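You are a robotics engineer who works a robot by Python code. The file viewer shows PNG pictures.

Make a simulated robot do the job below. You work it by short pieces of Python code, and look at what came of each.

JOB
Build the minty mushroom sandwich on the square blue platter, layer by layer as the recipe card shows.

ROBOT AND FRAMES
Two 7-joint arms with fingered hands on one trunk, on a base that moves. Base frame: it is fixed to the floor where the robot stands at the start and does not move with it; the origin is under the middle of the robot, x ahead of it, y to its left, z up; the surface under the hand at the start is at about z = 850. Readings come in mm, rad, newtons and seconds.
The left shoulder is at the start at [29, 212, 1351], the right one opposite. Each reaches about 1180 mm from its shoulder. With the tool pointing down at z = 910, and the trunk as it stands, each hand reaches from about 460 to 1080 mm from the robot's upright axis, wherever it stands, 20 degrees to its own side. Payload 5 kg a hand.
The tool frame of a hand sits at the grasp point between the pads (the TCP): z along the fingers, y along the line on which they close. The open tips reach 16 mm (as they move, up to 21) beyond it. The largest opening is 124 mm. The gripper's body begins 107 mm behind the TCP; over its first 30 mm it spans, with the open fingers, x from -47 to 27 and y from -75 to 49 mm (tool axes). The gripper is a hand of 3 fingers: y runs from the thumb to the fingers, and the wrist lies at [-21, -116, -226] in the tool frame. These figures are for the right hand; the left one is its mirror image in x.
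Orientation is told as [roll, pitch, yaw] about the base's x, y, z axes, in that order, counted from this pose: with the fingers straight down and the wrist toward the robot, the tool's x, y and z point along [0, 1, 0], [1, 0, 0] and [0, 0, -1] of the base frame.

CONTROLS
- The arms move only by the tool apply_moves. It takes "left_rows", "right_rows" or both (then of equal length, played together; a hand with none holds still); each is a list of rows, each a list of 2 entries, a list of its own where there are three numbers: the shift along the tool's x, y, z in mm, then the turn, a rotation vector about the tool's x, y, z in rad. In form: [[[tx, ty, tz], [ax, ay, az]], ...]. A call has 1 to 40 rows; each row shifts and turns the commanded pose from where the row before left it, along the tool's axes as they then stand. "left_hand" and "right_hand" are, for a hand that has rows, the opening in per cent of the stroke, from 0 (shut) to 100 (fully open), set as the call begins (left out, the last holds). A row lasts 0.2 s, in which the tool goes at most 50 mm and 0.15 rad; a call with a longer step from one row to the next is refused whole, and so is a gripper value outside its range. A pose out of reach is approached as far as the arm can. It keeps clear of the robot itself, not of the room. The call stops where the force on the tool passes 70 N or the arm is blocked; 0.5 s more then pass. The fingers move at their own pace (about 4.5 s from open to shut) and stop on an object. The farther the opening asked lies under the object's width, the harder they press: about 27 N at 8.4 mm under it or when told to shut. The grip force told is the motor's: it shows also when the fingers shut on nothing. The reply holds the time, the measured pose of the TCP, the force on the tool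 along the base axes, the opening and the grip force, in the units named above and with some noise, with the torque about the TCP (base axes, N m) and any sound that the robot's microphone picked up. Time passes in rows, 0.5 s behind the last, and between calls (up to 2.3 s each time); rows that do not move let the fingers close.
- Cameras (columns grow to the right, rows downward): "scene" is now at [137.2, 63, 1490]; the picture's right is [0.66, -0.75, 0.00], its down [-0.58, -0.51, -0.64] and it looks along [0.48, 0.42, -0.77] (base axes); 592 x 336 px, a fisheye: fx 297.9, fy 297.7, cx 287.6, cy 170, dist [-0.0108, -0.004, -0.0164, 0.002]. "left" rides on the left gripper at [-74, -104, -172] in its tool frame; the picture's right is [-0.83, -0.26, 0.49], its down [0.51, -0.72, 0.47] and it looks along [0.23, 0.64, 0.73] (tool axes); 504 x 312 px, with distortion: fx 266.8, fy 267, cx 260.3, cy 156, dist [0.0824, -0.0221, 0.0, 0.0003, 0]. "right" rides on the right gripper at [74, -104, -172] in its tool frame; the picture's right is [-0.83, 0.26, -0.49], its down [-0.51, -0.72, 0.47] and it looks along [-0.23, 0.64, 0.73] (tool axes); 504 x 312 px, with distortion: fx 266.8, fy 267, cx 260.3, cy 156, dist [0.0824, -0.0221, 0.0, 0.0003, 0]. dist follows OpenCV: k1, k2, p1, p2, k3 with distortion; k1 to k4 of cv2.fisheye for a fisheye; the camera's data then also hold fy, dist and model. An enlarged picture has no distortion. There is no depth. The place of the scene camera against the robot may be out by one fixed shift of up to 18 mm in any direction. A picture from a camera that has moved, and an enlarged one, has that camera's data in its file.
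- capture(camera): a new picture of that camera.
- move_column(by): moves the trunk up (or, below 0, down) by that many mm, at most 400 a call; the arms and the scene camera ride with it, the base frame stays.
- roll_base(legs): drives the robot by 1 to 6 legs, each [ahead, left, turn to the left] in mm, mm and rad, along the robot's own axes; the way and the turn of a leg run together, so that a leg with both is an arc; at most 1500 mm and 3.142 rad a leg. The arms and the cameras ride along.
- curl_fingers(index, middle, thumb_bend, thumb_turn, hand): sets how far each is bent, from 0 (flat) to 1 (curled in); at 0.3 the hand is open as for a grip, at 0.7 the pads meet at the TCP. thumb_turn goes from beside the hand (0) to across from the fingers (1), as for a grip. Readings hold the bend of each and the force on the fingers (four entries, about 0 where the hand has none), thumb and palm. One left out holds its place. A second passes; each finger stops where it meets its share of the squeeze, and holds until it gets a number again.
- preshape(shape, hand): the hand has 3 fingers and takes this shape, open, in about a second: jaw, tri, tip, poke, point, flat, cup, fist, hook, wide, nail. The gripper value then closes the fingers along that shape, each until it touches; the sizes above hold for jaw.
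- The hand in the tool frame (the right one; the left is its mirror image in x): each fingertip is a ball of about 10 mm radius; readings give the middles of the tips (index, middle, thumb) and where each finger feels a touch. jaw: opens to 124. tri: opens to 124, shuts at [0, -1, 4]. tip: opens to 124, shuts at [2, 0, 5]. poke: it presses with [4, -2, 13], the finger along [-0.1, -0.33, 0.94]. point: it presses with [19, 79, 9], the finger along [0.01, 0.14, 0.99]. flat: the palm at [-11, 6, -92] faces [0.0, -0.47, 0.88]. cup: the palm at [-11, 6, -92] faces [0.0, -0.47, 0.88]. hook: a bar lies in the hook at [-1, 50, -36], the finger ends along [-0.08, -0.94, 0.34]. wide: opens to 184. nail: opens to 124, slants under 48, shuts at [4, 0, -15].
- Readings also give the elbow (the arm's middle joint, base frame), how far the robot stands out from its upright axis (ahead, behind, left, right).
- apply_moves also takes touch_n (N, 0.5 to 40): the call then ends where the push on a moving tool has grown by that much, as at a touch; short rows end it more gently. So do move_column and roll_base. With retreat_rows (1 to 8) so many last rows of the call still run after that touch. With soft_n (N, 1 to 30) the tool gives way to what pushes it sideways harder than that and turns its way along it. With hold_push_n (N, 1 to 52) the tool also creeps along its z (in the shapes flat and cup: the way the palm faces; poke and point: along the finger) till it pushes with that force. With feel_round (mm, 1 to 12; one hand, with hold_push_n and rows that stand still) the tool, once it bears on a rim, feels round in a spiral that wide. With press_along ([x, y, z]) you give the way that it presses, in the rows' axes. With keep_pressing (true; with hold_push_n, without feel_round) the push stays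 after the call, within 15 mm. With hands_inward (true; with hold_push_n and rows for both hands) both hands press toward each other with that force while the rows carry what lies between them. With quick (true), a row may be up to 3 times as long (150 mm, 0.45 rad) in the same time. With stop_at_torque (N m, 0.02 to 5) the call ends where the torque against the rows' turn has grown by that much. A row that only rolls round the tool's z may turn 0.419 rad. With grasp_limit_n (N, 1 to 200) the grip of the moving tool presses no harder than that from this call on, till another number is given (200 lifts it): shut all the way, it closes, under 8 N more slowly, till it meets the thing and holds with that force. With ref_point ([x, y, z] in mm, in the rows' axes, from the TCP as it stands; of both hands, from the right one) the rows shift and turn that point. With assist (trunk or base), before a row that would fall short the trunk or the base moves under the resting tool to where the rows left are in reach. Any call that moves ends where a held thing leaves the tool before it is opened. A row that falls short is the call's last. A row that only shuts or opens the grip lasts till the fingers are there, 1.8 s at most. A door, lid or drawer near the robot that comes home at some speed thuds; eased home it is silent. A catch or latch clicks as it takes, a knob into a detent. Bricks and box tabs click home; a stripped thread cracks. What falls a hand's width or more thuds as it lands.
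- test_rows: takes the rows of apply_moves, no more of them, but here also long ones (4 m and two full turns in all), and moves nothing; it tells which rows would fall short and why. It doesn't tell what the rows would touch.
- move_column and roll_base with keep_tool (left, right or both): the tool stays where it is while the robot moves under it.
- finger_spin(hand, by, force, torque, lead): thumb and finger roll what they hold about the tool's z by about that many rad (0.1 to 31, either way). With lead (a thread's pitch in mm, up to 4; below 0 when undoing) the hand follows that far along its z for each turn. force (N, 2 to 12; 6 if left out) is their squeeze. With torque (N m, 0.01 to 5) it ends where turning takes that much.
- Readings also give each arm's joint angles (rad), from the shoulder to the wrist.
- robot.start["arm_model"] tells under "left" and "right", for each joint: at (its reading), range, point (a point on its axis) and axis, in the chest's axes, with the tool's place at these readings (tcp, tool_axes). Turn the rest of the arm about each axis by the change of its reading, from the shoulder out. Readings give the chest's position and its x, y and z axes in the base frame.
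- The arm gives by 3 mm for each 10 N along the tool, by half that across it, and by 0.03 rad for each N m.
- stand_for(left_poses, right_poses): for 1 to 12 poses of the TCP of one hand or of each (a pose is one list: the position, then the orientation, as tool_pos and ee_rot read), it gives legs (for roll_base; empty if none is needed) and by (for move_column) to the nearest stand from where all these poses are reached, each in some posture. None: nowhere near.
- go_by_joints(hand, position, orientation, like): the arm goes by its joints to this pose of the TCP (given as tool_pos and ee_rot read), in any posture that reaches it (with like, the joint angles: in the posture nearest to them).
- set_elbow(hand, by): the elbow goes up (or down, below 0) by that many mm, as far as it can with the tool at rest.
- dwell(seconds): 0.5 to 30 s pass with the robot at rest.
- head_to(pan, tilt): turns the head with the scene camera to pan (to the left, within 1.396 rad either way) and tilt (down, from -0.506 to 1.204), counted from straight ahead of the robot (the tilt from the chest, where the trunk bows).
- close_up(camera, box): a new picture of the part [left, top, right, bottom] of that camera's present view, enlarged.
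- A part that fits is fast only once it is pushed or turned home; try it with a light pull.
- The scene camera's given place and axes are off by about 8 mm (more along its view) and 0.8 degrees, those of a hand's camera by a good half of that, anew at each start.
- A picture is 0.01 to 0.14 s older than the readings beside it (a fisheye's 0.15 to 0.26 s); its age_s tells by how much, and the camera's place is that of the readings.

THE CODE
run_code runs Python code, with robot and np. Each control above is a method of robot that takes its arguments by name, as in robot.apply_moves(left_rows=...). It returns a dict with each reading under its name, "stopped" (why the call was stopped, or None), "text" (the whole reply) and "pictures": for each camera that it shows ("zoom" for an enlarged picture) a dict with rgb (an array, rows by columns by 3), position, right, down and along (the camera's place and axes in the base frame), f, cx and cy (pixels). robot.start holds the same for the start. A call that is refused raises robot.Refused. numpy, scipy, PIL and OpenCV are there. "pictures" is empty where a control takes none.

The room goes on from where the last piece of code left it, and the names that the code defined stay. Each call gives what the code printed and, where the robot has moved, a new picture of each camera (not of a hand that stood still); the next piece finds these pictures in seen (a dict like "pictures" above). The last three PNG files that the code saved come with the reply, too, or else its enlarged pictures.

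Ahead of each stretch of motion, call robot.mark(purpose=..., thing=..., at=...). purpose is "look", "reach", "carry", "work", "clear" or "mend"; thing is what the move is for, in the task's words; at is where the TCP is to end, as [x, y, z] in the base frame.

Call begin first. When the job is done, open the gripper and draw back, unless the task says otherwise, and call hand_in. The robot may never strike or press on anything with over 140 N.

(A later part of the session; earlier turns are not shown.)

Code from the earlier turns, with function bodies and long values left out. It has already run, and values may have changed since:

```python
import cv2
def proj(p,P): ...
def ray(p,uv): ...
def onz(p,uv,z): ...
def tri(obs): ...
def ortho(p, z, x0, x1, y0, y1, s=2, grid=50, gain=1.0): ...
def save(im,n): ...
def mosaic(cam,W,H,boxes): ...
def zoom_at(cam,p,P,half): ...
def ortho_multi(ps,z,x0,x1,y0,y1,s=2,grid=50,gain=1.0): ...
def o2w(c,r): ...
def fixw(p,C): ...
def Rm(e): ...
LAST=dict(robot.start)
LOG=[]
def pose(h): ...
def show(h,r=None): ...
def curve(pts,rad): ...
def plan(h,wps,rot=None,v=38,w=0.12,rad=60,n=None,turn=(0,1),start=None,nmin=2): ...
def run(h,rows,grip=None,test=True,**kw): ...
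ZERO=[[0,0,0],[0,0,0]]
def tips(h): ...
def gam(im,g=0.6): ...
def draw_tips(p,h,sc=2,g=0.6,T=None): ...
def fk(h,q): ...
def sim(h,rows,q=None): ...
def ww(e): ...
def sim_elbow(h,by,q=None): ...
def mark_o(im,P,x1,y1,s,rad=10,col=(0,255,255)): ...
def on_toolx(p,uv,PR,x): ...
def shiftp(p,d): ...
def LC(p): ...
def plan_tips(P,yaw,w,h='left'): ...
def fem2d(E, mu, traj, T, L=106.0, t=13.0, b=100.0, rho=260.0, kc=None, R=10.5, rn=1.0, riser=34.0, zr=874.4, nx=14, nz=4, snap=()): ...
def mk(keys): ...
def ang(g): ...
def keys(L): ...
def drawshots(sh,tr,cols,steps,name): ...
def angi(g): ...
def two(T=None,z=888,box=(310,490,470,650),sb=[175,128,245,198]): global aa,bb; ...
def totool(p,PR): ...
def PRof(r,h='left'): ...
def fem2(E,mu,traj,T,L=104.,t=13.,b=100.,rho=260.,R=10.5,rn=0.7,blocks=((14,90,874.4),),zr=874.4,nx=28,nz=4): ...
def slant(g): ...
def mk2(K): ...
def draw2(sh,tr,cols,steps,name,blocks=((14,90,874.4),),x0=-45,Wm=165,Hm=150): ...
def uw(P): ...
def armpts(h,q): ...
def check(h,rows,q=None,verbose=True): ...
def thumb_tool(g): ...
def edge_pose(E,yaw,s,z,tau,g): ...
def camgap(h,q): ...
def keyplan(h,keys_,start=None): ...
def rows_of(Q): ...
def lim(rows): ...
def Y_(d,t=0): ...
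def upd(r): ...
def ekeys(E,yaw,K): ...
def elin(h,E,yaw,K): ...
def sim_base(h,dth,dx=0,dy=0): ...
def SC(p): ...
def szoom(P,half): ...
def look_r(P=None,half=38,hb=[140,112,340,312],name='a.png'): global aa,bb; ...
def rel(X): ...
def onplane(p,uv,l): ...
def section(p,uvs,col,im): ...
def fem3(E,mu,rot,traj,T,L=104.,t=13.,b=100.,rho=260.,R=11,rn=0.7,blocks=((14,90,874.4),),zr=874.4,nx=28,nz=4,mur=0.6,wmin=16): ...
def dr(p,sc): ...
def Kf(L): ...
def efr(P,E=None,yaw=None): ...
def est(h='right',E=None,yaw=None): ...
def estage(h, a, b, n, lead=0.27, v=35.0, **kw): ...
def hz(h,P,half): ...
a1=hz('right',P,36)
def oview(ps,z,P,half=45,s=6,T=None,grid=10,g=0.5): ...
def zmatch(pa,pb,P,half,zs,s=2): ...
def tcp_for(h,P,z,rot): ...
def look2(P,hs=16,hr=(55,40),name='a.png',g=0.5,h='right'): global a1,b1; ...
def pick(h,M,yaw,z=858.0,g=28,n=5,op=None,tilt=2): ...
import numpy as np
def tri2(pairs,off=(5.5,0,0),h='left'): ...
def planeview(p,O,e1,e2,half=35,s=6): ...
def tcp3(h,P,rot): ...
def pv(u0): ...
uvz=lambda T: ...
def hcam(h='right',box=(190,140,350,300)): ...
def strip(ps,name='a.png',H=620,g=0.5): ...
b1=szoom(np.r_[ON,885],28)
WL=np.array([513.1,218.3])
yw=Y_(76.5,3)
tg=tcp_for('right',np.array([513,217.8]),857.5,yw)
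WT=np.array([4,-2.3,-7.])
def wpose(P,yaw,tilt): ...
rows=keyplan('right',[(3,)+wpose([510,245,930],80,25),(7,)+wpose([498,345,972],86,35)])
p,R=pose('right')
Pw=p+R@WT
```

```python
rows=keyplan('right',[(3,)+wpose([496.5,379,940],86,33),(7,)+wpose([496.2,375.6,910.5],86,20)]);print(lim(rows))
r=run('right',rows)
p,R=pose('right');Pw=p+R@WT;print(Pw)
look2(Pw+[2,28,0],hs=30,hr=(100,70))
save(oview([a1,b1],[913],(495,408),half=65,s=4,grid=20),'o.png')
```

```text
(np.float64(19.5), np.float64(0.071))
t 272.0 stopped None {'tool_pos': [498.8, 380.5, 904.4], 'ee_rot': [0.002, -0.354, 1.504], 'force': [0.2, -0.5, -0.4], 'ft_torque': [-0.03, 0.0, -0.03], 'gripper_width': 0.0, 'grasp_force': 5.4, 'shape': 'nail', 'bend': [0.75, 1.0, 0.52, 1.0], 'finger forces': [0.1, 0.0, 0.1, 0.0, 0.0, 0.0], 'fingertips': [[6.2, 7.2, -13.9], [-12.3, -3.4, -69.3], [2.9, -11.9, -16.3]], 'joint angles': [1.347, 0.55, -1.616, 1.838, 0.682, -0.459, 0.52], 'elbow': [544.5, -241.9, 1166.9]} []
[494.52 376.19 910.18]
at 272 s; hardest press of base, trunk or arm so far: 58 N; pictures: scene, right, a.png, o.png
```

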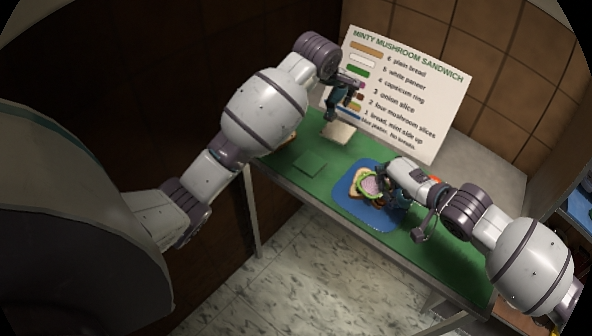

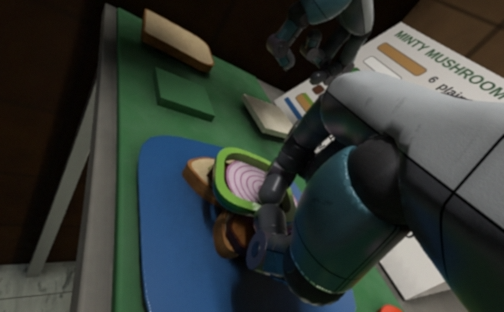

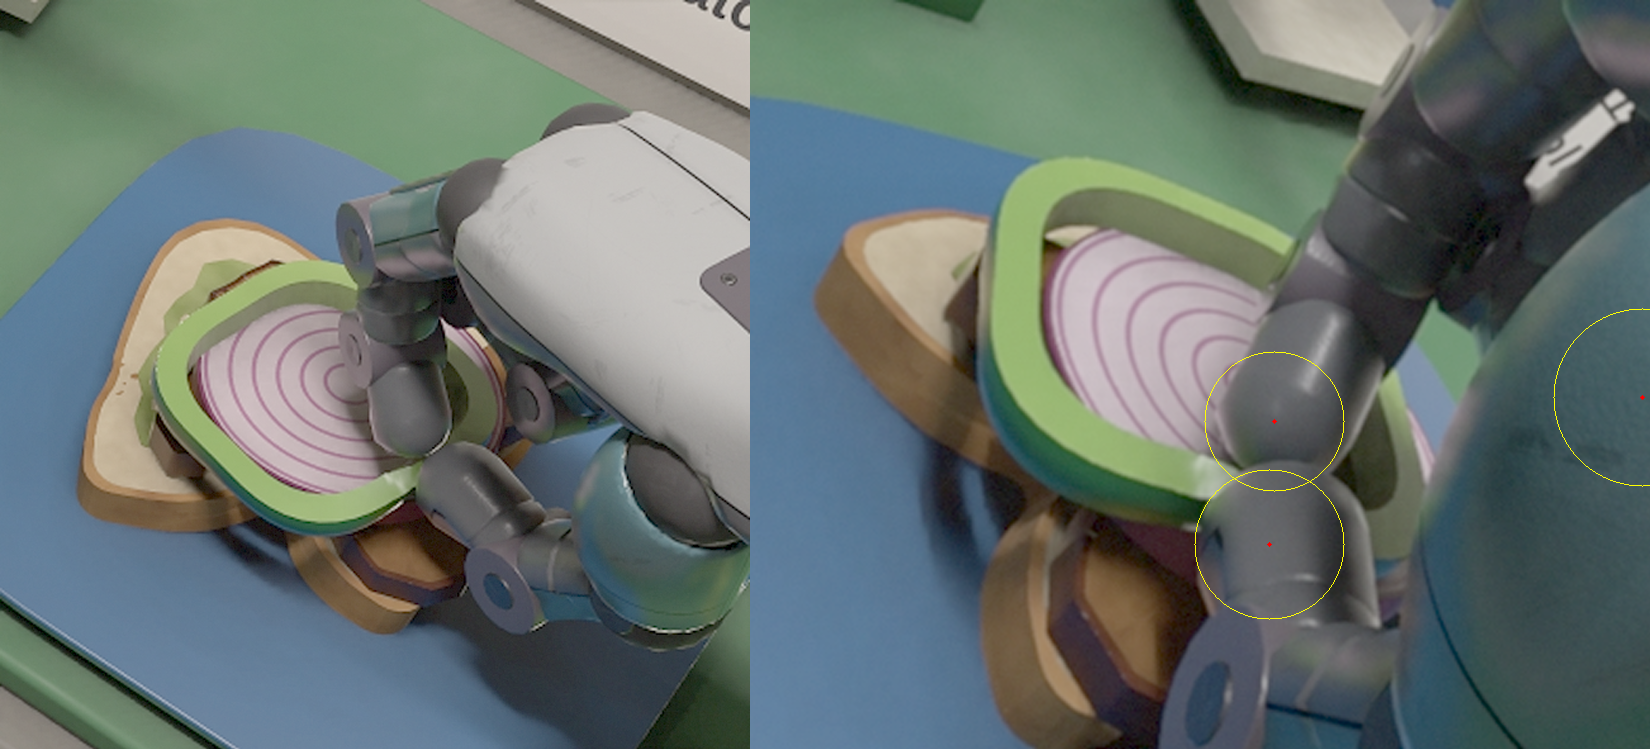

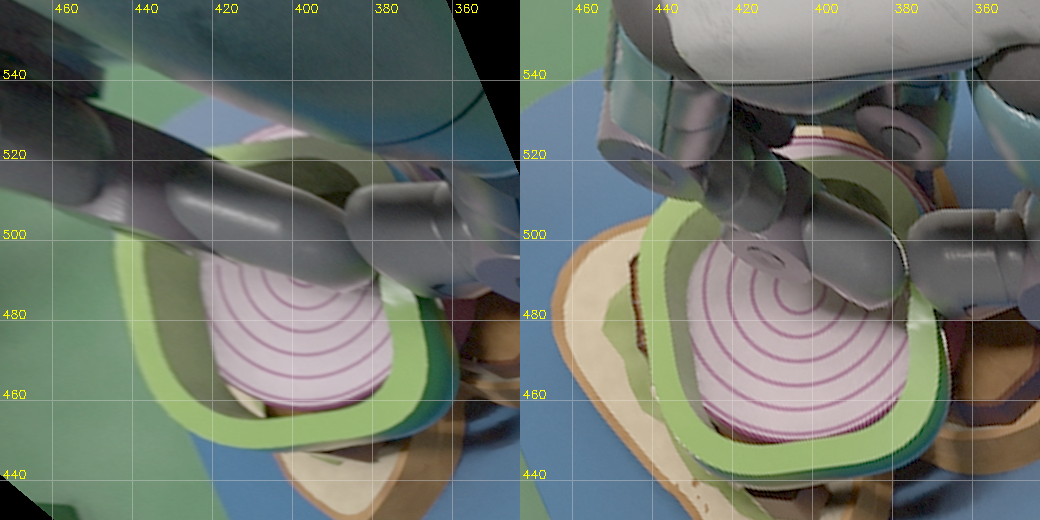

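```python
import inspect
Pc=np.array([498,408,908.])
b=szoom(Pc,24); a=hz('right',Pc,60)
b2=dict(b);b2['position']=np.array(b['position'])+[6,0.5,0]
save(oview([b2,a],912,Pc,half=70,s=5),'a.png')
strip([b,a],'b.png')
s=robot.capture(camera='scene')['pictures']['scene']
save(cv2.resize(gam(s['rgb']),None,fx=2.4,fy=2.4,interpolation=cv2.INTER_CUBIC),'c.png')
show('right');show('left')
```

```text
t 272.0 stopped None {'tool_pos': [498.8, 380.5, 904.4], 'ee_rot': [0.002, -0.354, 1.504], 'force': [0.2, -0.5, -0.4], 'ft_torque': [-0.03, 0.0, -0.03], 'gripper_width': 0.0, 'grasp_force': 5.4, 'shape': 'nail', 'bend': [0.75, 1.0, 0.52, 1.0], 'finger forces': [0.1, 0.0, 0.1, 0.0, 0.0, 0.0], 'fingertips': [[6.2, 7.2, -13.9], [-12.3, -3.4, -69.3], [2.9, -11.9, -16.3]], 'joint angles': [1.347, 0.55, -1.616, 1.838, 0.682, -0.459, 0.52], 'elbow': [544.5, -241.9, 1166.9]} []
t 272.0 stopped None {'tool_pos': [522.6, 636.0, 954.4], 'ee_rot': [0.003, 0.001, 0.519], 'force': [0.1, -0.3, -0.4], 'ft_torque': [0.01, -0.02, -0.03], 'gripper_width': 50.0, 'grasp_force': 0.0, 'shape': 'nail', 'bend': [0.62, 0.93, 0.44, 1.0], 'finger forces': [0.1, 0.0, 0.0, 0.1, 0.0, 0.0], 'fingertips': [[-3.3, 35.1, -13.4], [12.9, -4.3, -56.4], [-3.2, -36.0, -14.4]], 'joint angles': [0.614, 0.483, -0.031, 1.785, 0.382, -1.499, 0.23], 'elbow': [39.0, 483.9, 972.4]} []
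  elbow w 430
at 272 s; hardest press of base, trunk or arm so far: 58 N; pictures: a.png, b.png, c.png
```

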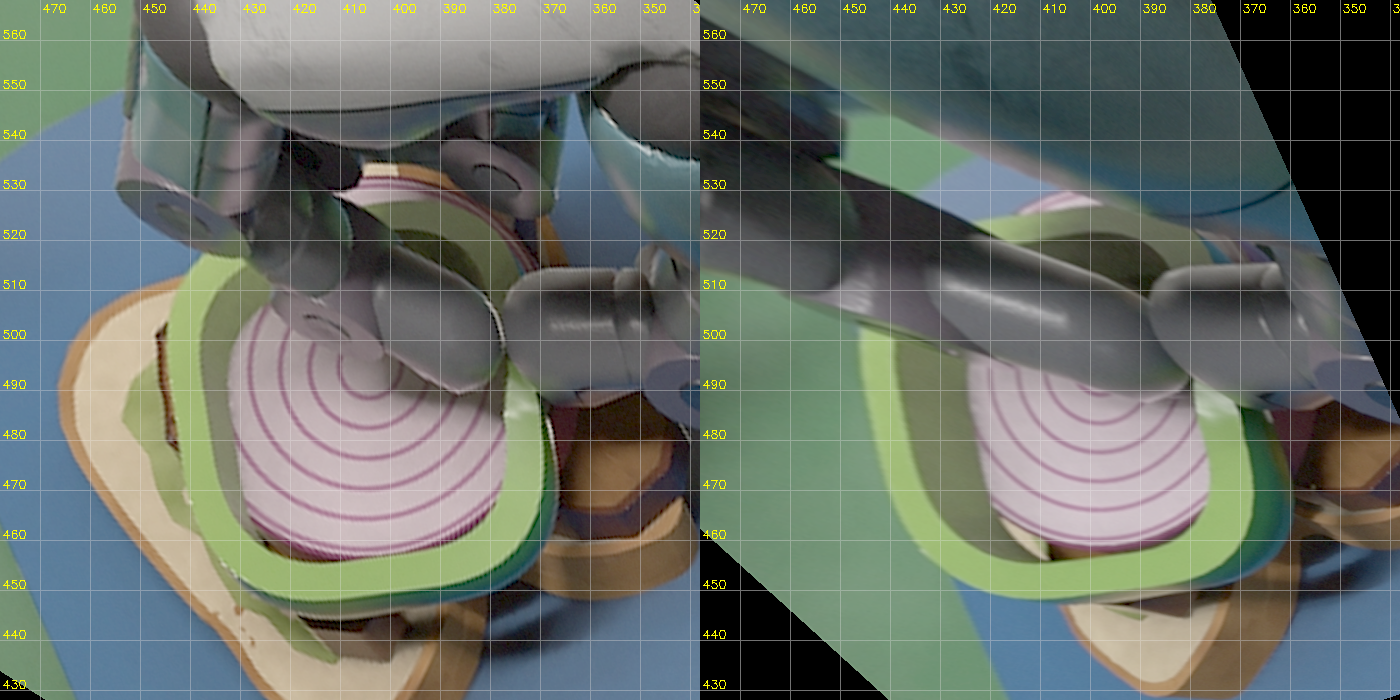

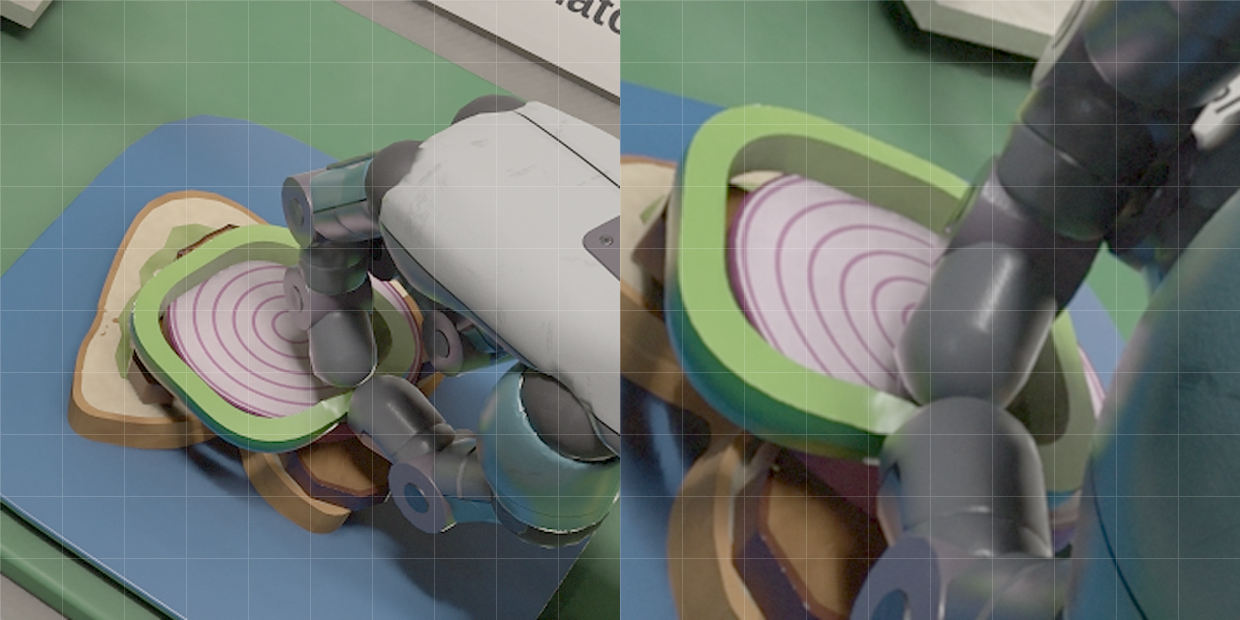

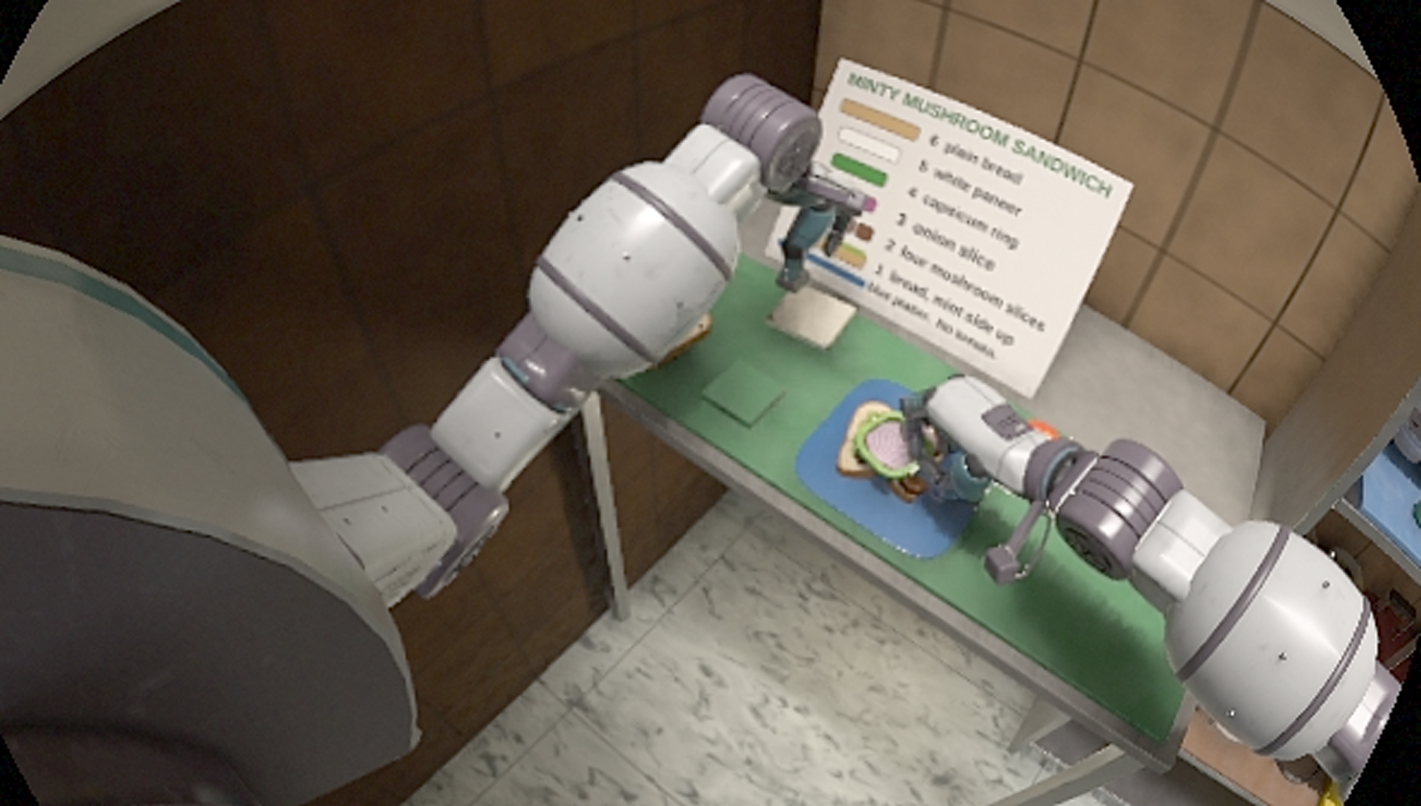

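```python
P0=pose('right')[0]+pose('right')[1]@WT;print(P0)
k=[(2,*wpose(P0+[1.5,0,6],86,23)),(5,*wpose(P0+[9.5,0.5,6],84,23)),(7,*wpose(P0+[9.5,0.5,0],84,20))]
robot.mark(purpose='carry',thing='capsicum ring',at=[float(x) for x in k[-1][1]])
rows=keyplan('right',k)
run('right',rows)
b=szoom(Pc,24); a=hz('right',Pc,60)
b2=dict(b);b2['position']=np.array(b['position'])+[6,0.5,0]
save(oview([b2,a],912,Pc,half=70,s=5),'a.png')
```

```text
[494.52 376.19 910.18]
t 273.8 stopped None {'tool_pos': [507.8, 381.5, 905.1], 'ee_rot': [-0.005, -0.349, 1.464], 'force': [0.7, 0.7, -0.8], 'ft_torque': [0.01, 0.01, -0.01], 'gripper_width': 0.0, 'grasp_force': 4.9, 'shape': 'nail', 'bend': [0.75, 1.0, 0.52, 1.0], 'finger forces': [0.0, 0.1, 0.0, 0.0, 0.0, 0.0], 'fingertips': [[6.2, 7.2, -13.9], [-12.3, -3.4, -69.3], [2.9, -11.9, -16.3]], 'joint angles': [1.337, 0.548, -1.597, 1.836, 0.634, -0.492, 0.567], 'elbow': [539.6, -240.9, 1160.3]} []
at 274 s; hardest press of base, trunk or arm so far: 58 N; pictures: scene, right, a.png
```

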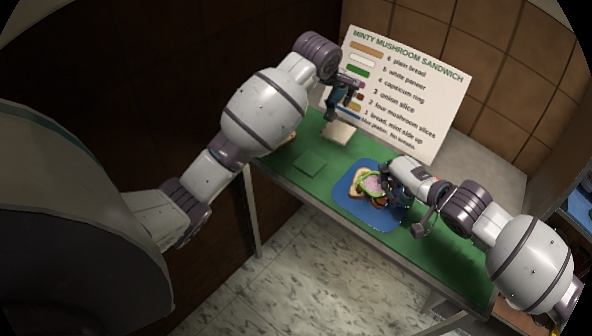

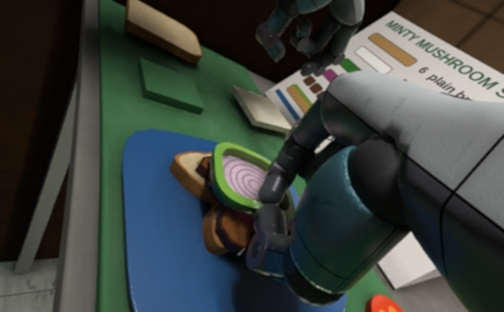

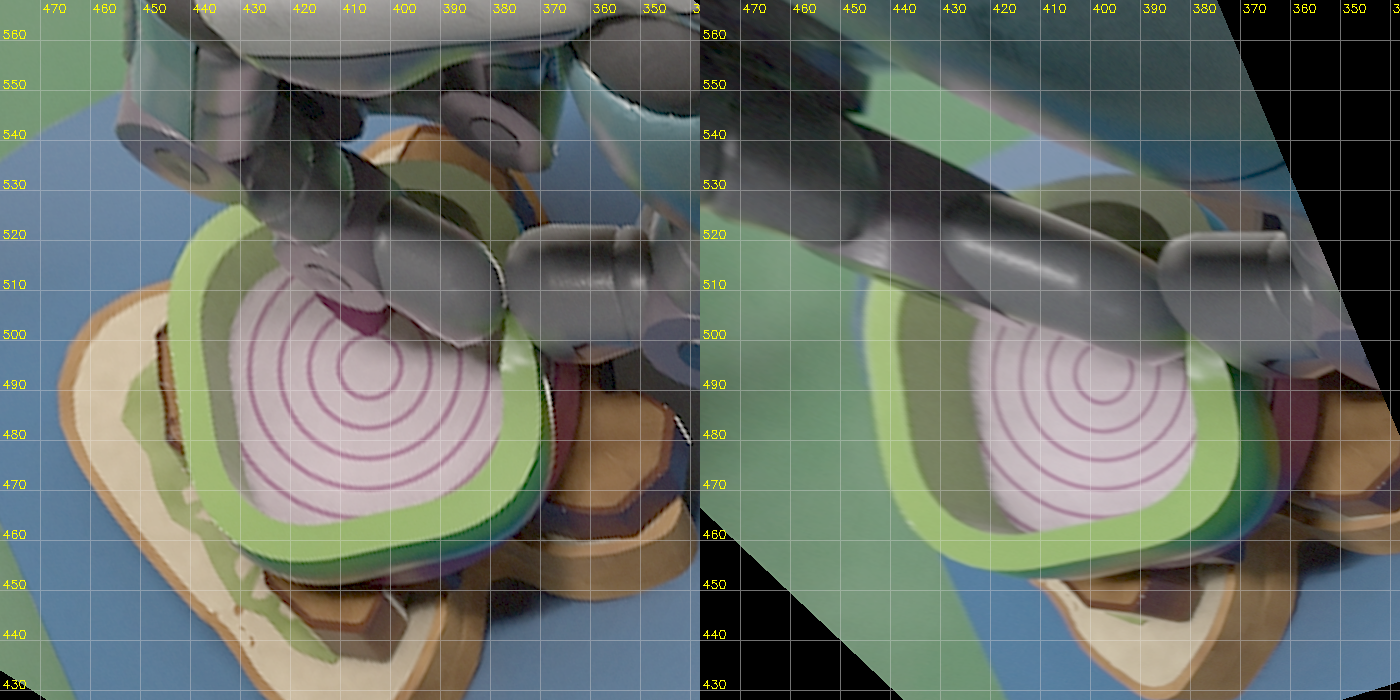

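```python
p,R=pose('right');rot=LAST['right_ee_rot'];print(tips('right'))
robot.mark(purpose='clear',thing='capsicum ring',at=[float(x) for x in p+[0,-10,45]])
run('right',[ZERO]*2,grip=22/1.24,grasp_limit_n=10)
print(tips('right'))
b=szoom(Pc,24); a=hz('right',Pc,60)
strip([b,a],'b.png')
```

```text
[[501.78 384.18 920.59]
 [516.82 353.47 969.12]
 [503.05 365.16 916.33]]
t 275.0 stopped None {'tool_pos': [507.9, 379.6, 905.7], 'ee_rot': [-0.005, -0.349, 1.466], 'force': [-0.3, -1.1, -0.2], 'mean force': [0.27, -0.12, 0.01], 'ft_torque': [-0.02, 0.02, -0.02], 'gripper_width': 21.2, 'grasp_force': 0.2, 'shape': 'nail', 'bend': [0.72, 0.93, 0.5, 1.0], 'finger forces': [0.0, 0.0, 0.0, 0.0, 0.1, 0.0], 'fingertips': [[4.8, 20.9, -14.4], [-12.9, -4.8, -57.4], [1.6, -20.6, -17.2]], 'joint angles': [1.337, 0.548, -1.597, 1.836, 0.635, -0.492, 0.567], 'elbow': [545.3, -240.0, 1161.4]} []
[[504.59 394.75 926.36]
 [517.92 354.25 958.06]
 [503.58 354.68 914.81]]
at 275 s; hardest press of base, trunk or arm so far: 58 N; pictures: scene, right, b.png
```

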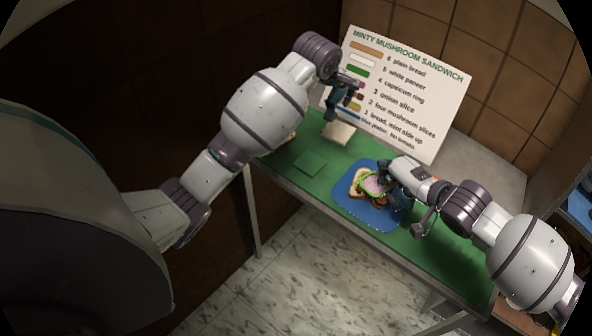

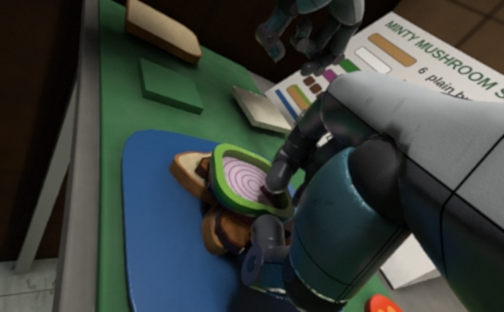

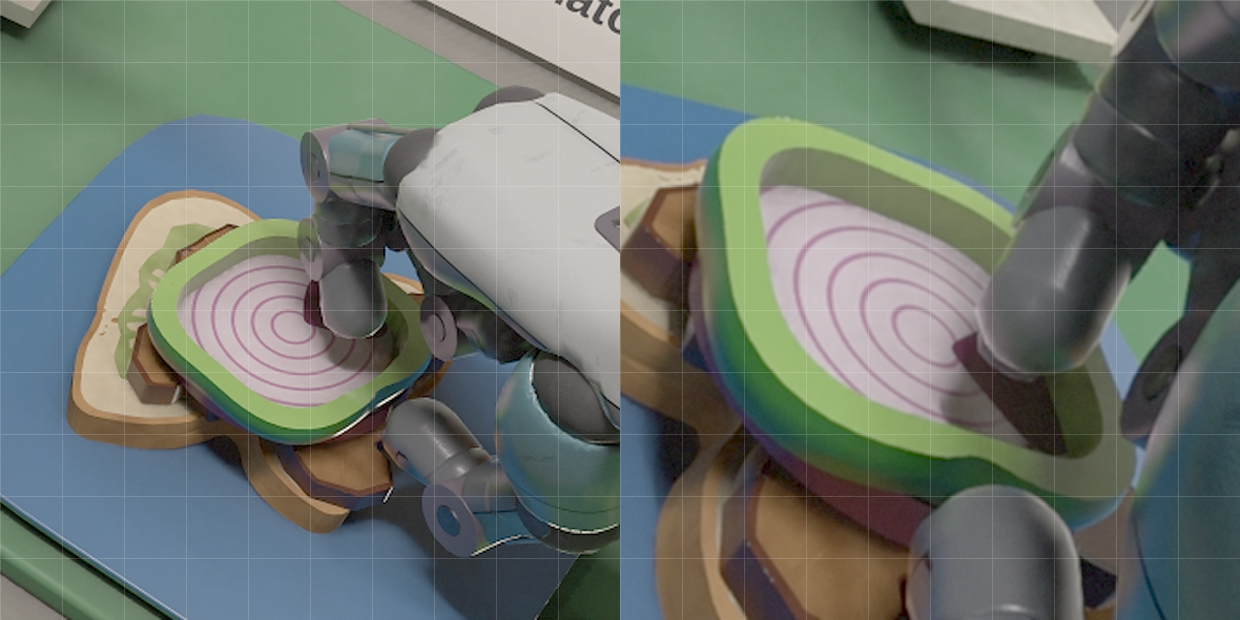

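```python
Pp=np.array([528,636,882.])
lp=hz('left',Pp,62); sp=szoom(Pp,24); rp=hz('right',Pp,30)
sp2=dict(sp);sp2['position']=np.array(sp['position'])+[3.5,-2.5,0]
save(oview([sp2,LC(lp)],882,Pp,half=70,s=5),'a.png')
strip([sp,lp,rp],'b.png',H=500)
for r in LOG[:40]:
    for h in ['left','right']:
        if h+'_tool_pos' in r: print(r['t'],h,r[h+'_tool_pos'],np.round(np.degrees(r[h+'_ee_rot'])),r[h+'_gripper_width'],r[h+'_grasp_force'],r.get(h+'_shape'),end=' | ')
    print()
```

```text
1.9 left [398.4, 563.6, 954.9] [ 0.  0. 29.] 123.5 0.1 jaw | 1.9 right [690.3, 77.2, 1169.8] [0. 0. 0.] 123.8 0.0 jaw | 
3.8 left [401.7, 560.9, 889.3] [ 0.  0. 27.] 123.5 0.1 jaw | 3.8 right [690.2, 77.2, 1169.9] [0. 0. 0.] 123.8 0.1 jaw | 
8.5 left [401.4, 561.7, 889.9] [-0.  0. 27.] 39.4 6.0 jaw | 8.5 right [690.1, 77.1, 1169.8] [0. 0. 0.] 123.8 0.0 jaw | 
9.6 left [401.5, 561.8, 889.4] [-0.  0. 27.] 100.5 0.1 jaw | 9.6 right [690.2, 77.2, 1169.9] [0. 0. 0.] 123.8 0.1 jaw | 
22.9 left [400.9, 561.3, 889.9] [-0.  0. 27.] 68.4 2.6 jaw | 22.9 right [690.2, 77.2, 1169.8] [0. 0. 0.] 123.8 0.1 jaw | 
24.3 left [404.3, 555.9, 919.4] [ 0.  0. 27.] 59.6 0.1 jaw | 24.3 right [690.3, 77.1, 1169.8] [0. 0. 0.] 123.8 0.1 jaw | 
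28.7 left [397.7, 557.8, 915.3] [  0.  -0. -64.] 117.2 0.1 jaw | 28.7 right [690.2, 77.1, 1169.8] [0. 0. 0.] 123.8 0.1 jaw | 
33.8 left [392.1, 557.6, 877.2] [  0.  -0. -64.] 117.2 0.1 jaw | 33.8 right [690.3, 77.2, 1169.8] [0. 0. 0.] 123.8 0.1 jaw | 
36.9 left [392.5, 557.2, 882.7] [  0.   0. -64.] 105.6 3.3 jaw | 36.9 right [690.3, 77.2, 1169.8] [0. 0. 0.] 123.8 0.1 jaw | 
38.4 left [393.6, 557.0, 909.2] [ -0.  -0. -64.] 104.6 0.0 jaw | 38.4 right [690.2, 77.2, 1169.8] [0. 0. 0.] 123.8 0.0 jaw | 
40.4 left [383.8, 552.6, 878.7] [  0.   0. -66.] 117.9 0.1 jaw | 40.4 right [690.2, 77.2, 1169.8] [0. 0. 0.] 123.8 0.1 jaw | 
43.9 left [384.2, 554.1, 878.7] [ -0.  -1. -66.] 136.2 0.1 fingers | 43.9 right [690.2, 77.3, 1170.0] [0. 0. 0.] 123.8 0.1 jaw | 
49.3 left [382.7, 553.4, 897.3] [ -0.  -1. -66.] 124.7 0.0 fingers | 49.3 right [690.3, 77.2, 1169.8] [0. 0. 0.] 123.8 0.0 jaw | 
50.8 left [384.4, 552.0, 878.8] [ -0.  -1. -66.] 124.6 0.1 fingers | 50.8 right [690.3, 77.2, 1169.7] [0. 0. 0.] 123.8 0.1 jaw | 
52.9 left [385.2, 553.2, 908.1] [ -0.  -1. -66.] 124.6 0.1 fingers | 52.9 right [690.2, 77.3, 1169.8] [0. 0. 0.] 123.8 0.1 jaw | 
54.8 left [389.5, 550.0, 886.0] [ -0.   0. -57.] 117.9 0.1 jaw | 54.8 right [690.2, 77.2, 1169.8] [0. 0. 0.] 123.8 0.0 jaw | 
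56.5 left [386.2, 550.2, 885.4] [ -0.   0. -57.] 87.1 4.8 jaw | 56.5 right [689.9, 77.6, 1170.0] [0. 0. 0.] 123.8 0.1 jaw | 
57.6 left [388.2, 554.1, 878.5] [  0.  -0. -57.] 87.0 0.5 jaw | 57.6 right [690.2, 77.3, 1169.7] [0. 0. 0.] 123.8 0.0 jaw | 
60.0 left [381.3, 555.9, 880.0] [ -0.  -1. -64.] 119.0 0.1 fingers | 60.0 right [690.4, 77.3, 1169.6] [0. 0. 0.] 123.8 0.1 jaw | 
60.7 left [380.4, 557.6, 877.8] [ -0.  -1. -64.] 119.9 0.0 fingers | 60.7 right [690.3, 77.3, 1169.8] [0. 0. 0.] 123.8 0.1 jaw | 
63.2 left [380.1, 556.7, 892.4] [ -0.  -1. -64.] 116.6 0.1 fingers | 63.2 right [690.2, 77.2, 1169.8] [0. 0. 0.] 123.8 0.0 jaw | 
67.1 left [381.5, 553.9, 925.7] [ -0.  -1. -64.] 104.5 0.0 fingers | 67.1 right [690.3, 76.7, 1168.1] [ 0.  0. -0.] 123.8 0.3 jaw | 
73.6 left [506.8, 656.6, 1108.6] [-0. -8. 50.] 62.4 0.1 jaw | 73.6 right [390.0, 562.2, 930.2] [ -0. -12. 121.] 123.8 0.0 jaw | 
75.8 left [506.7, 656.7, 1108.4] [-0. -8. 50.] 62.4 0.0 jaw | 75.8 right [381.8, 563.9, 895.0] [  0. -13. 121.] 123.9 0.1 jaw | 
77.5 left [506.9, 656.6, 1108.1] [-0. -8. 50.] 62.4 0.0 jaw | 77.5 right [388.4, 553.7, 902.3] [ -0. -21. 121.] 91.0 0.1 jaw | 
79.0 left [506.8, 656.5, 1108.6] [-0. -8. 50.] 62.4 0.1 jaw | 79.0 right [389.8, 551.9, 924.9] [ -0. -40. 121.] 91.4 0.1 jaw | 
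80.3 left [506.9, 656.6, 1108.5] [-0. -8. 50.] 62.4 0.0 jaw | 80.3 right [395.6, 544.0, 914.7] [ -0. -40. 121.] 54.8 0.1 jaw | 
81.9 left [506.6, 656.6, 1108.3] [-0. -8. 50.] 62.4 0.1 jaw | 81.9 right [386.1, 555.0, 919.8] [  0. -13. 123.] 117.4 0.1 jaw | 
85.8 left [509.2, 651.4, 1108.3] [ 0. -8. 49.] 62.4 0.1 jaw | 85.8 right [388.7, 553.2, 920.0] [ -0. -13. 123.] 117.4 0.1 jaw | 
92.0 left [509.0, 651.5, 1108.4] [ 0. -8. 49.] 62.4 0.0 jaw | 92.0 right [384.0, 564.3, 885.8] [  0.  -3. 123.] 117.4 0.2 jaw | 
93.6 left [509.1, 651.5, 1108.3] [ 0. -8. 49.] 62.4 0.0 jaw | 93.6 right [382.1, 562.4, 878.2] [  0.  -3. 123.] 117.4 0.1 jaw | 
97.4 left [509.2, 650.9, 1108.5] [ 0. -8. 49.] 62.4 0.0 jaw | 97.4 right [392.5, 551.8, 881.3] [  0.  -4. 123.] 102.0 0.0 jaw | 
100.3 left [509.6, 653.3, 1109.9] [ 0. -8. 49.] 62.4 0.0 jaw | 100.3 right [386.4, 560.3, 924.8] [  0. -42. 123.] 121.7 0.0 jaw | 
101.6 left [509.6, 653.4, 1109.5] [ 0. -8. 49.] 62.4 0.1 jaw | 101.6 right [392.7, 551.0, 916.3] [ -0. -42. 123.] 93.7 0.1 jaw | 
103.0 left [509.4, 652.4, 1109.2] [ 0. -8. 49.] 62.4 0.1 jaw | 103.0 right [399.0, 541.4, 906.7] [  0. -42. 123.] 55.2 0.0 jaw | 
104.3 left [509.3, 652.7, 1109.0] [ 0. -8. 49.] 62.4 0.0 jaw | 104.3 right [397.5, 542.9, 893.4] [  0. -19. 123.] 37.6 0.2 jaw | 
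105.6 left [509.8, 652.1, 1109.5] [ 0. -8. 49.] 62.4 0.0 jaw | 105.6 right [395.9, 546.1, 899.2] [ -0.  -7. 123.] 21.8 3.5 jaw | 
107.6 left [509.5, 652.3, 1109.4] [ 0. -8. 49.] 62.4 0.0 jaw | 107.6 right [417.3, 521.4, 895.4] [ -0.  -7. 123.] 18.4 0.4 jaw | 
108.3 left [509.6, 652.3, 1109.7] [ 0. -8. 49.] 62.4 0.0 jaw | 108.3 right [416.9, 521.6, 903.1] [ -0.  -7. 123.] 25.5 0.1 jaw | 
112.0 left [509.6, 652.3, 1110.1] [ 0. -8. 49.] 62.4 0.0 jaw | 112.0 right [391.8, 562.1, 891.8] [ -0. -12. 115.] 122.3 0.0 jaw |
at 275 s; hardest press of base, trunk or arm so far: 58 N; pictures: a.png, b.png
```

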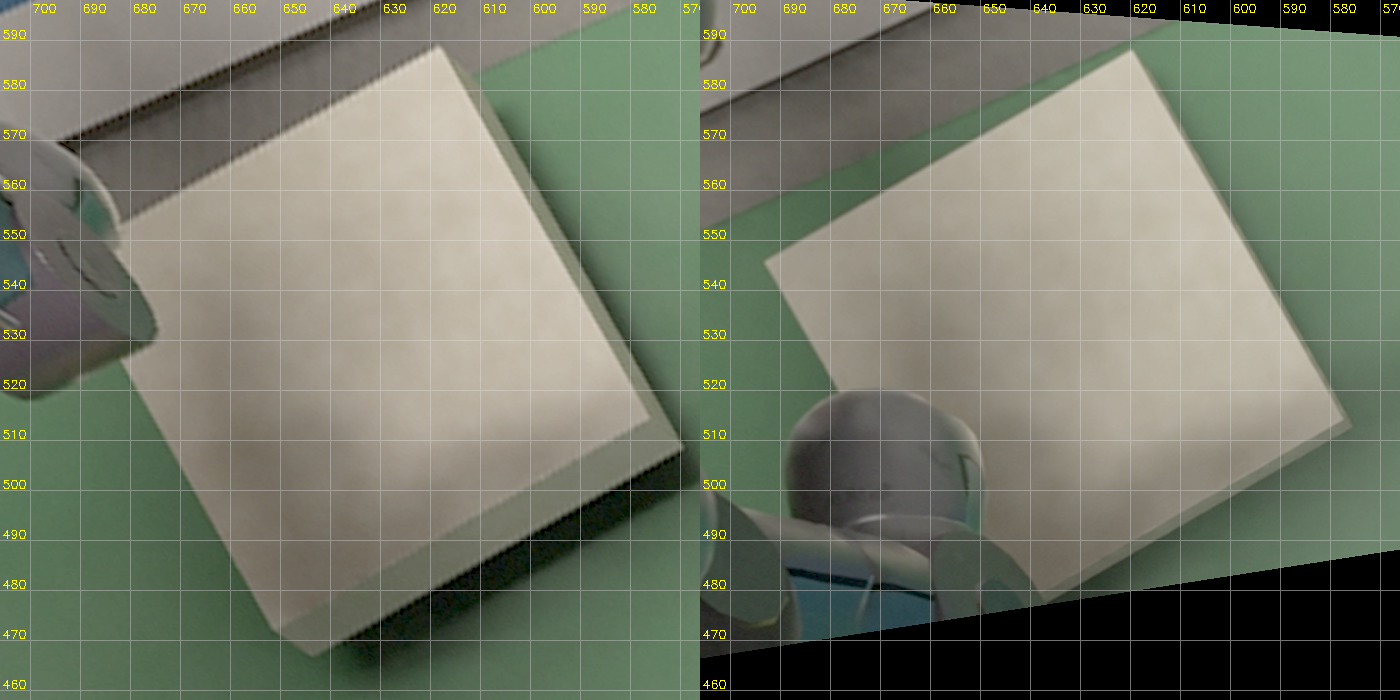

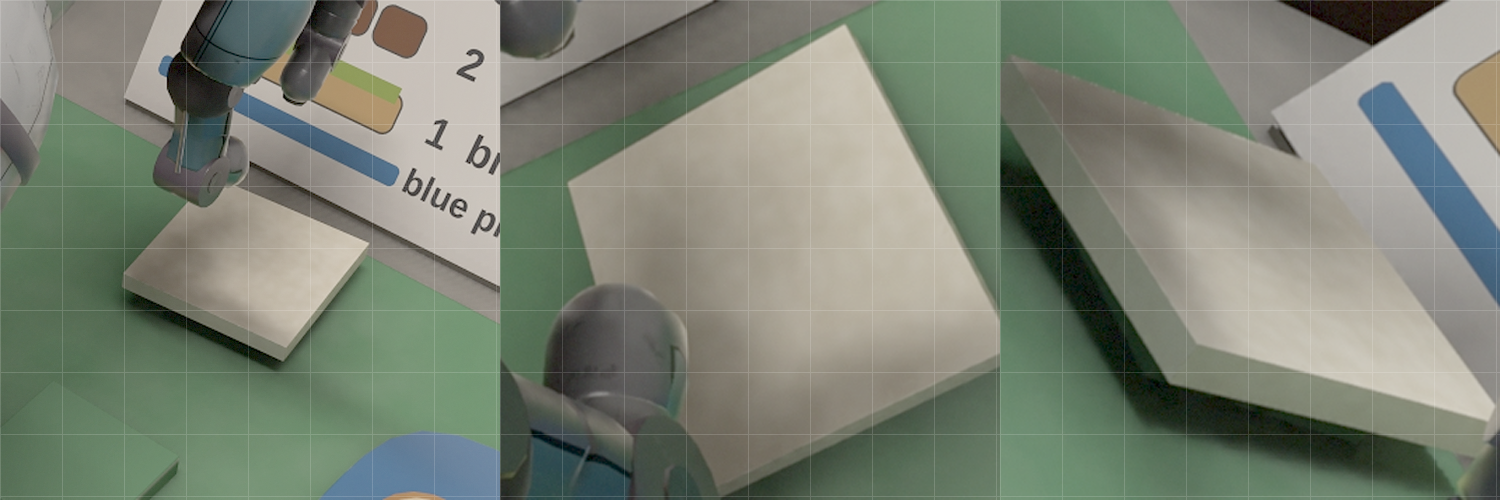

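```python
PAN=np.array([529.4,634.5]);rotP=Y_(29.5)
tp=np.r_[PAN,0]-Rm(rotP)@np.array([2,-0.5,0]);tp[2]=880.5;print(tp)
p,R=pose('right')
kr=[(3,p+[0,-3,28],Y_(84,20)),(7,[535,290,975],Y_(86,16)),(11,[560,225,980],Y_(88,12))]
rr=keyplan('right',kr);check('right',rr)
print(robot.test_rows(right_rows=rr)['text'])
kl=[(5,tp+[0,0,30],rotP),(11,tp,rotP)]
rl=keyplan('left',kl);check('left',rl)
print(robot.test_rows(left_rows=rl)['text'])
# carry test
st=np.r_[tp,rotP]
rotS=Y_(30);ts=np.r_[497,408,0]-Rm(rotS)@np.array([2,-0.5,0]);ts[2]=880.5+913-874.4
kc=[(3,tp+[0,0,30],rotP),(6,(tp*0.7+ts*0.3)*[1,1,0]+[0,0,945],rotP),(11,ts+[0,4,20],rotS),(14,ts+[0,0,6],rotS)]
rc=keyplan('left',kc,start=st);check('left',rl+rc)
print(robot.test_rows(left_rows=rl+rc)['text'])
```

```text
[530.82 633.01 880.5 ]
right 11 rows; max w elbow/fore/mid/wrist [-435. -310. -165.  -21.] end w [-545. -433. -299. -165.] min y [-357. -223.  -79.   66.] min z [1163. 1128. 1106. 1085.] max u [410. 475. 510. 556.] 
   end q [ 1.7   0.83 -1.84  2.    1.25 -0.44  0.14] max|q6| 0.52 elbow [ 553. -357. 1306.]
every row is in reach
right fingertips at the last pose, as now bent (base frame): [[557.0, 243.0, 1000.0], [574.0, 210.0, 1036.0], [558.0, 202.0, 993.0]]
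left 11 rows; max w elbow/fore/mid/wrist [430. 427. 407. 388.] end w [417. 417. 400. 384.] min y [463. 519. 557. 595.] min z [ 954.  983. 1044. 1105.] max u [222. 360. 487. 619.] 
   end q [ 0.56  0.45 -0.05  1.7   0.35 -1.36  0.22] max|q6| 1.49 elbow [ 25. 463. 954.]
every row is in reach
left fingertips at the last pose, as now bent (base frame): [[563.0, 649.0, 893.0], [521.0, 643.0, 937.0], [501.0, 614.0, 894.0]]
left 25 rows; max w elbow/fore/mid/wrist [430. 427. 407. 388.] end w [346. 298. 243. 187.] min y [382. 387. 377. 368.] min z [ 911.  969. 1044. 1105.] max u [222. 360. 487. 619.] 
   end q [ 0.45  0.31 -0.26  2.12  0.09 -1.65  0.47] max|q6| 1.68 elbow [ 14. 382. 911.]
every row is in reach
left fingertips at the last pose, as now bent (base frame): [[531.0, 422.0, 938.0], [489.0, 417.0, 982.0], [470.0, 387.0, 939.0]]
at 275 s; hardest press of base, trunk or arm so far: 58 N; pictures: scene
```

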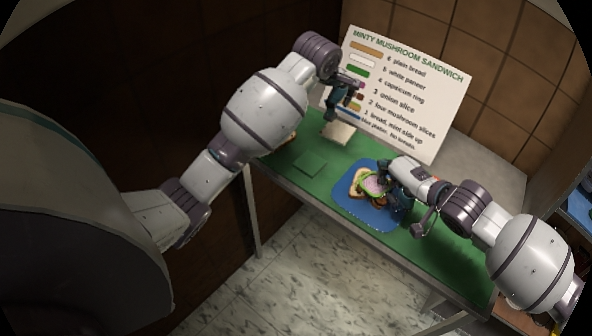

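```python
for r in LOG[-32:]:
    h='right';e=np.array(r['right_elbow'])
    print(r['t'],r[h+'_tool_pos'],np.round(np.degrees(r[h+'_ee_rot'])),r[h+'_gripper_width'],r[h+'_grasp_force'],r.get(h+'_shape'),'elbow u,w,z',round(e[:2]@[0.9205,0.391]),round(e[:2]@[-0.391,0.9205]),e[2])
print(sorted({(round(r[h+'_gripper_width']),str(np.round(r[h+'_fingertips']).tolist()),str(r[h+'_bend'])) for r in LOG for h in ['right'] if r.get(h+'_shape')=='nail' and r[h+'_gripper_width']>40}))
```

```text
218.8 [686.5, 137.6, 947.4] [-0. -0. 22.] 99.2 0.0 nail elbow u,w,z 344 -543 1208.5
219.8 [686.4, 137.5, 947.2] [-0. -0. 22.] 99.2 0.1 nail elbow u,w,z 344 -540 1207.5
222.4 [686.4, 137.5, 947.2] [-0. -0. 22.] 99.2 0.0 nail elbow u,w,z 344 -540 1207.5
224.9 [686.4, 137.5, 947.3] [-0. -0. 22.] 99.2 0.2 nail elbow u,w,z 343 -541 1207.0
226.2 [686.4, 137.5, 947.3] [-0. -0. 22.] 99.2 0.1 nail elbow u,w,z 343 -541 1207.0
228.1 [686.3, 137.5, 947.4] [-0. -0. 22.] 99.2 0.1 nail elbow u,w,z 343 -541 1207.0
229.3 [686.6, 137.6, 947.2] [-0. -0. 22.] 99.2 0.0 nail elbow u,w,z 343 -541 1207.0
231.1 [686.4, 137.4, 947.2] [-0. -0. 22.] 99.2 0.1 nail elbow u,w,z 343 -541 1207.0
232.2 [686.4, 137.5, 947.3] [-0. -0. 22.] 99.2 0.0 nail elbow u,w,z 343 -541 1207.0
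232.8 [686.3, 137.6, 947.1] [-0. -0. 22.] 99.2 0.0 nail elbow u,w,z 343 -541 1207.0
234.7 [686.1, 137.5, 947.2] [-0. -0. 22.] 99.2 0.2 nail elbow u,w,z 343 -541 1207.0
235.8 [686.6, 137.4, 947.1] [-0. -0. 22.] 99.2 0.1 nail elbow u,w,z 343 -541 1207.0
237.5 [686.5, 137.5, 947.3] [-0. -0. 22.] 99.2 0.0 nail elbow u,w,z 343 -541 1207.0
238.4 [686.5, 137.5, 947.3] [-0. -0. 22.] 99.2 0.0 nail elbow u,w,z 343 -541 1207.0
239.5 [686.4, 137.5, 947.2] [-0. -0. 22.] 99.2 0.1 nail elbow u,w,z 343 -541 1207.0
241.2 [686.4, 137.5, 947.3] [-0. -0. 22.] 99.2 0.1 nail elbow u,w,z 343 -541 1207.0
243.3 [686.4, 137.5, 947.4] [-0. -0. 22.] 99.2 0.1 nail elbow u,w,z 341 -539 1206.9
246.3 [686.4, 137.5, 947.1] [-0. -0. 22.] 99.2 0.0 nail elbow u,w,z 347 -541 1206.8
249.2 [684.8, 138.1, 878.9] [-0. -0. 22.] 92.4 0.0 jaw elbow u,w,z 340 -527 1176.6
250.9 [686.2, 140.3, 880.9] [-0. -0. 22.] 70.6 1.6 jaw elbow u,w,z 339 -531 1176.9
252.0 [687.0, 139.0, 891.5] [-0. -0. 22.] 71.1 1.8 jaw elbow u,w,z 342 -531 1180.9
255.2 [495.8, 414.5, 906.7] [ 0. -0. 38.] 71.8 2.6 jaw elbow u,w,z 446 -303 1138.2
255.9 [496.7, 411.7, 902.3] [ 0. -0. 38.] 71.8 2.5 jaw elbow u,w,z 444 -304 1139.4
259.2 [528.6, 249.8, 936.2] [ 0.  0. 90.] 95.7 0.0 jaw elbow u,w,z 395 -497 1235.2
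263.3 [518.0, 219.2, 873.3] [ 0. -2. 76.] 19.0 0.0 nail elbow u,w,z 352 -519 1181.2
264.2 [516.8, 217.5, 857.4] [-0. -3. 76.] 19.1 0.1 nail elbow u,w,z 348 -520 1171.8
266.4 [516.3, 219.0, 858.6] [-0. -3. 76.] 0.0 5.0 nail elbow u,w,z 348 -520 1171.8
267.5 [517.4, 218.4, 878.4] [  0. -12.  76.] 0.0 4.8 nail elbow u,w,z 320 -544 1163.8
269.3 [502.9, 350.7, 966.6] [  0. -35.  86.] 0.0 4.9 nail elbow u,w,z 350 -490 1133.0
272.0 [498.8, 380.5, 904.4] [  0. -20.  86.] 0.0 5.4 nail elbow u,w,z 407 -436 1166.9
273.8 [507.8, 381.5, 905.1] [ -0. -20.  84.] 0.0 4.9 nail elbow u,w,z 403 -433 1160.3
275.0 [507.9, 379.6, 905.7] [ -0. -20.  84.] 21.2 0.2 nail elbow u,w,z 408 -434 1161.4
[(45, '[[3.0, 33.0, -14.0], [-13.0, -5.0, -57.0], [2.0, -34.0, -16.0]]', '[0.65, 0.93, 0.45, 1.0]'), (47, '[[3.0, 32.0, -14.0], [-13.0, -4.0, -57.0], [3.0, -34.0, -16.0]]', '[0.64, 0.93, 0.45, 1.0]'), (48, '[[3.0, 33.0, -14.0], [-13.0, -4.0, -57.0], [3.0, -35.0, -16.0]]', '[0.65, 0.93, 0.44, 1.0]'), (48, '[[3.0, 34.0, -15.0], [-13.0, -4.0, -57.0], [3.0, -35.0, -16.0]]', '[0.64, 0.93, 0.44, 1.0]'), (48, '[[3.0, 34.0, -16.0], [-13.0, -4.0, -56.0], [3.0, -35.0, -15.0]]', '[0.64, 0.93, 0.44, 1.0]'), (48, '[[3.0, 35.0, -15.0], [-13.0, -4.0, -57.0], [3.0, -35.0, -16.0]]', '[0.64, 0.93, 0.44, 1.0]'), (48, '[[4.0, 34.0, -15.0], [-14.0, -4.0, -58.0], [2.0, -34.0, -16.0]]', '[0.64, 0.93, 0.44, 1.0]'), (49, '[[3.0, 34.0, -15.0], [-14.0, -4.0, -58.0], [2.0, -34.0, -16.0]]', '[0.64, 0.93, 0.44, 1.0]'), (99, '[[-0.0, 59.0, 4.0], [-13.0, -5.0, -57.0], [0.0, -60.0, 4.0]]', '[0.38, 0.93, 0.38, 0.98]')]
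at 275 s; hardest press of base, trunk or arm so far: 58 N; pictures: none, as the robot has not moved
```

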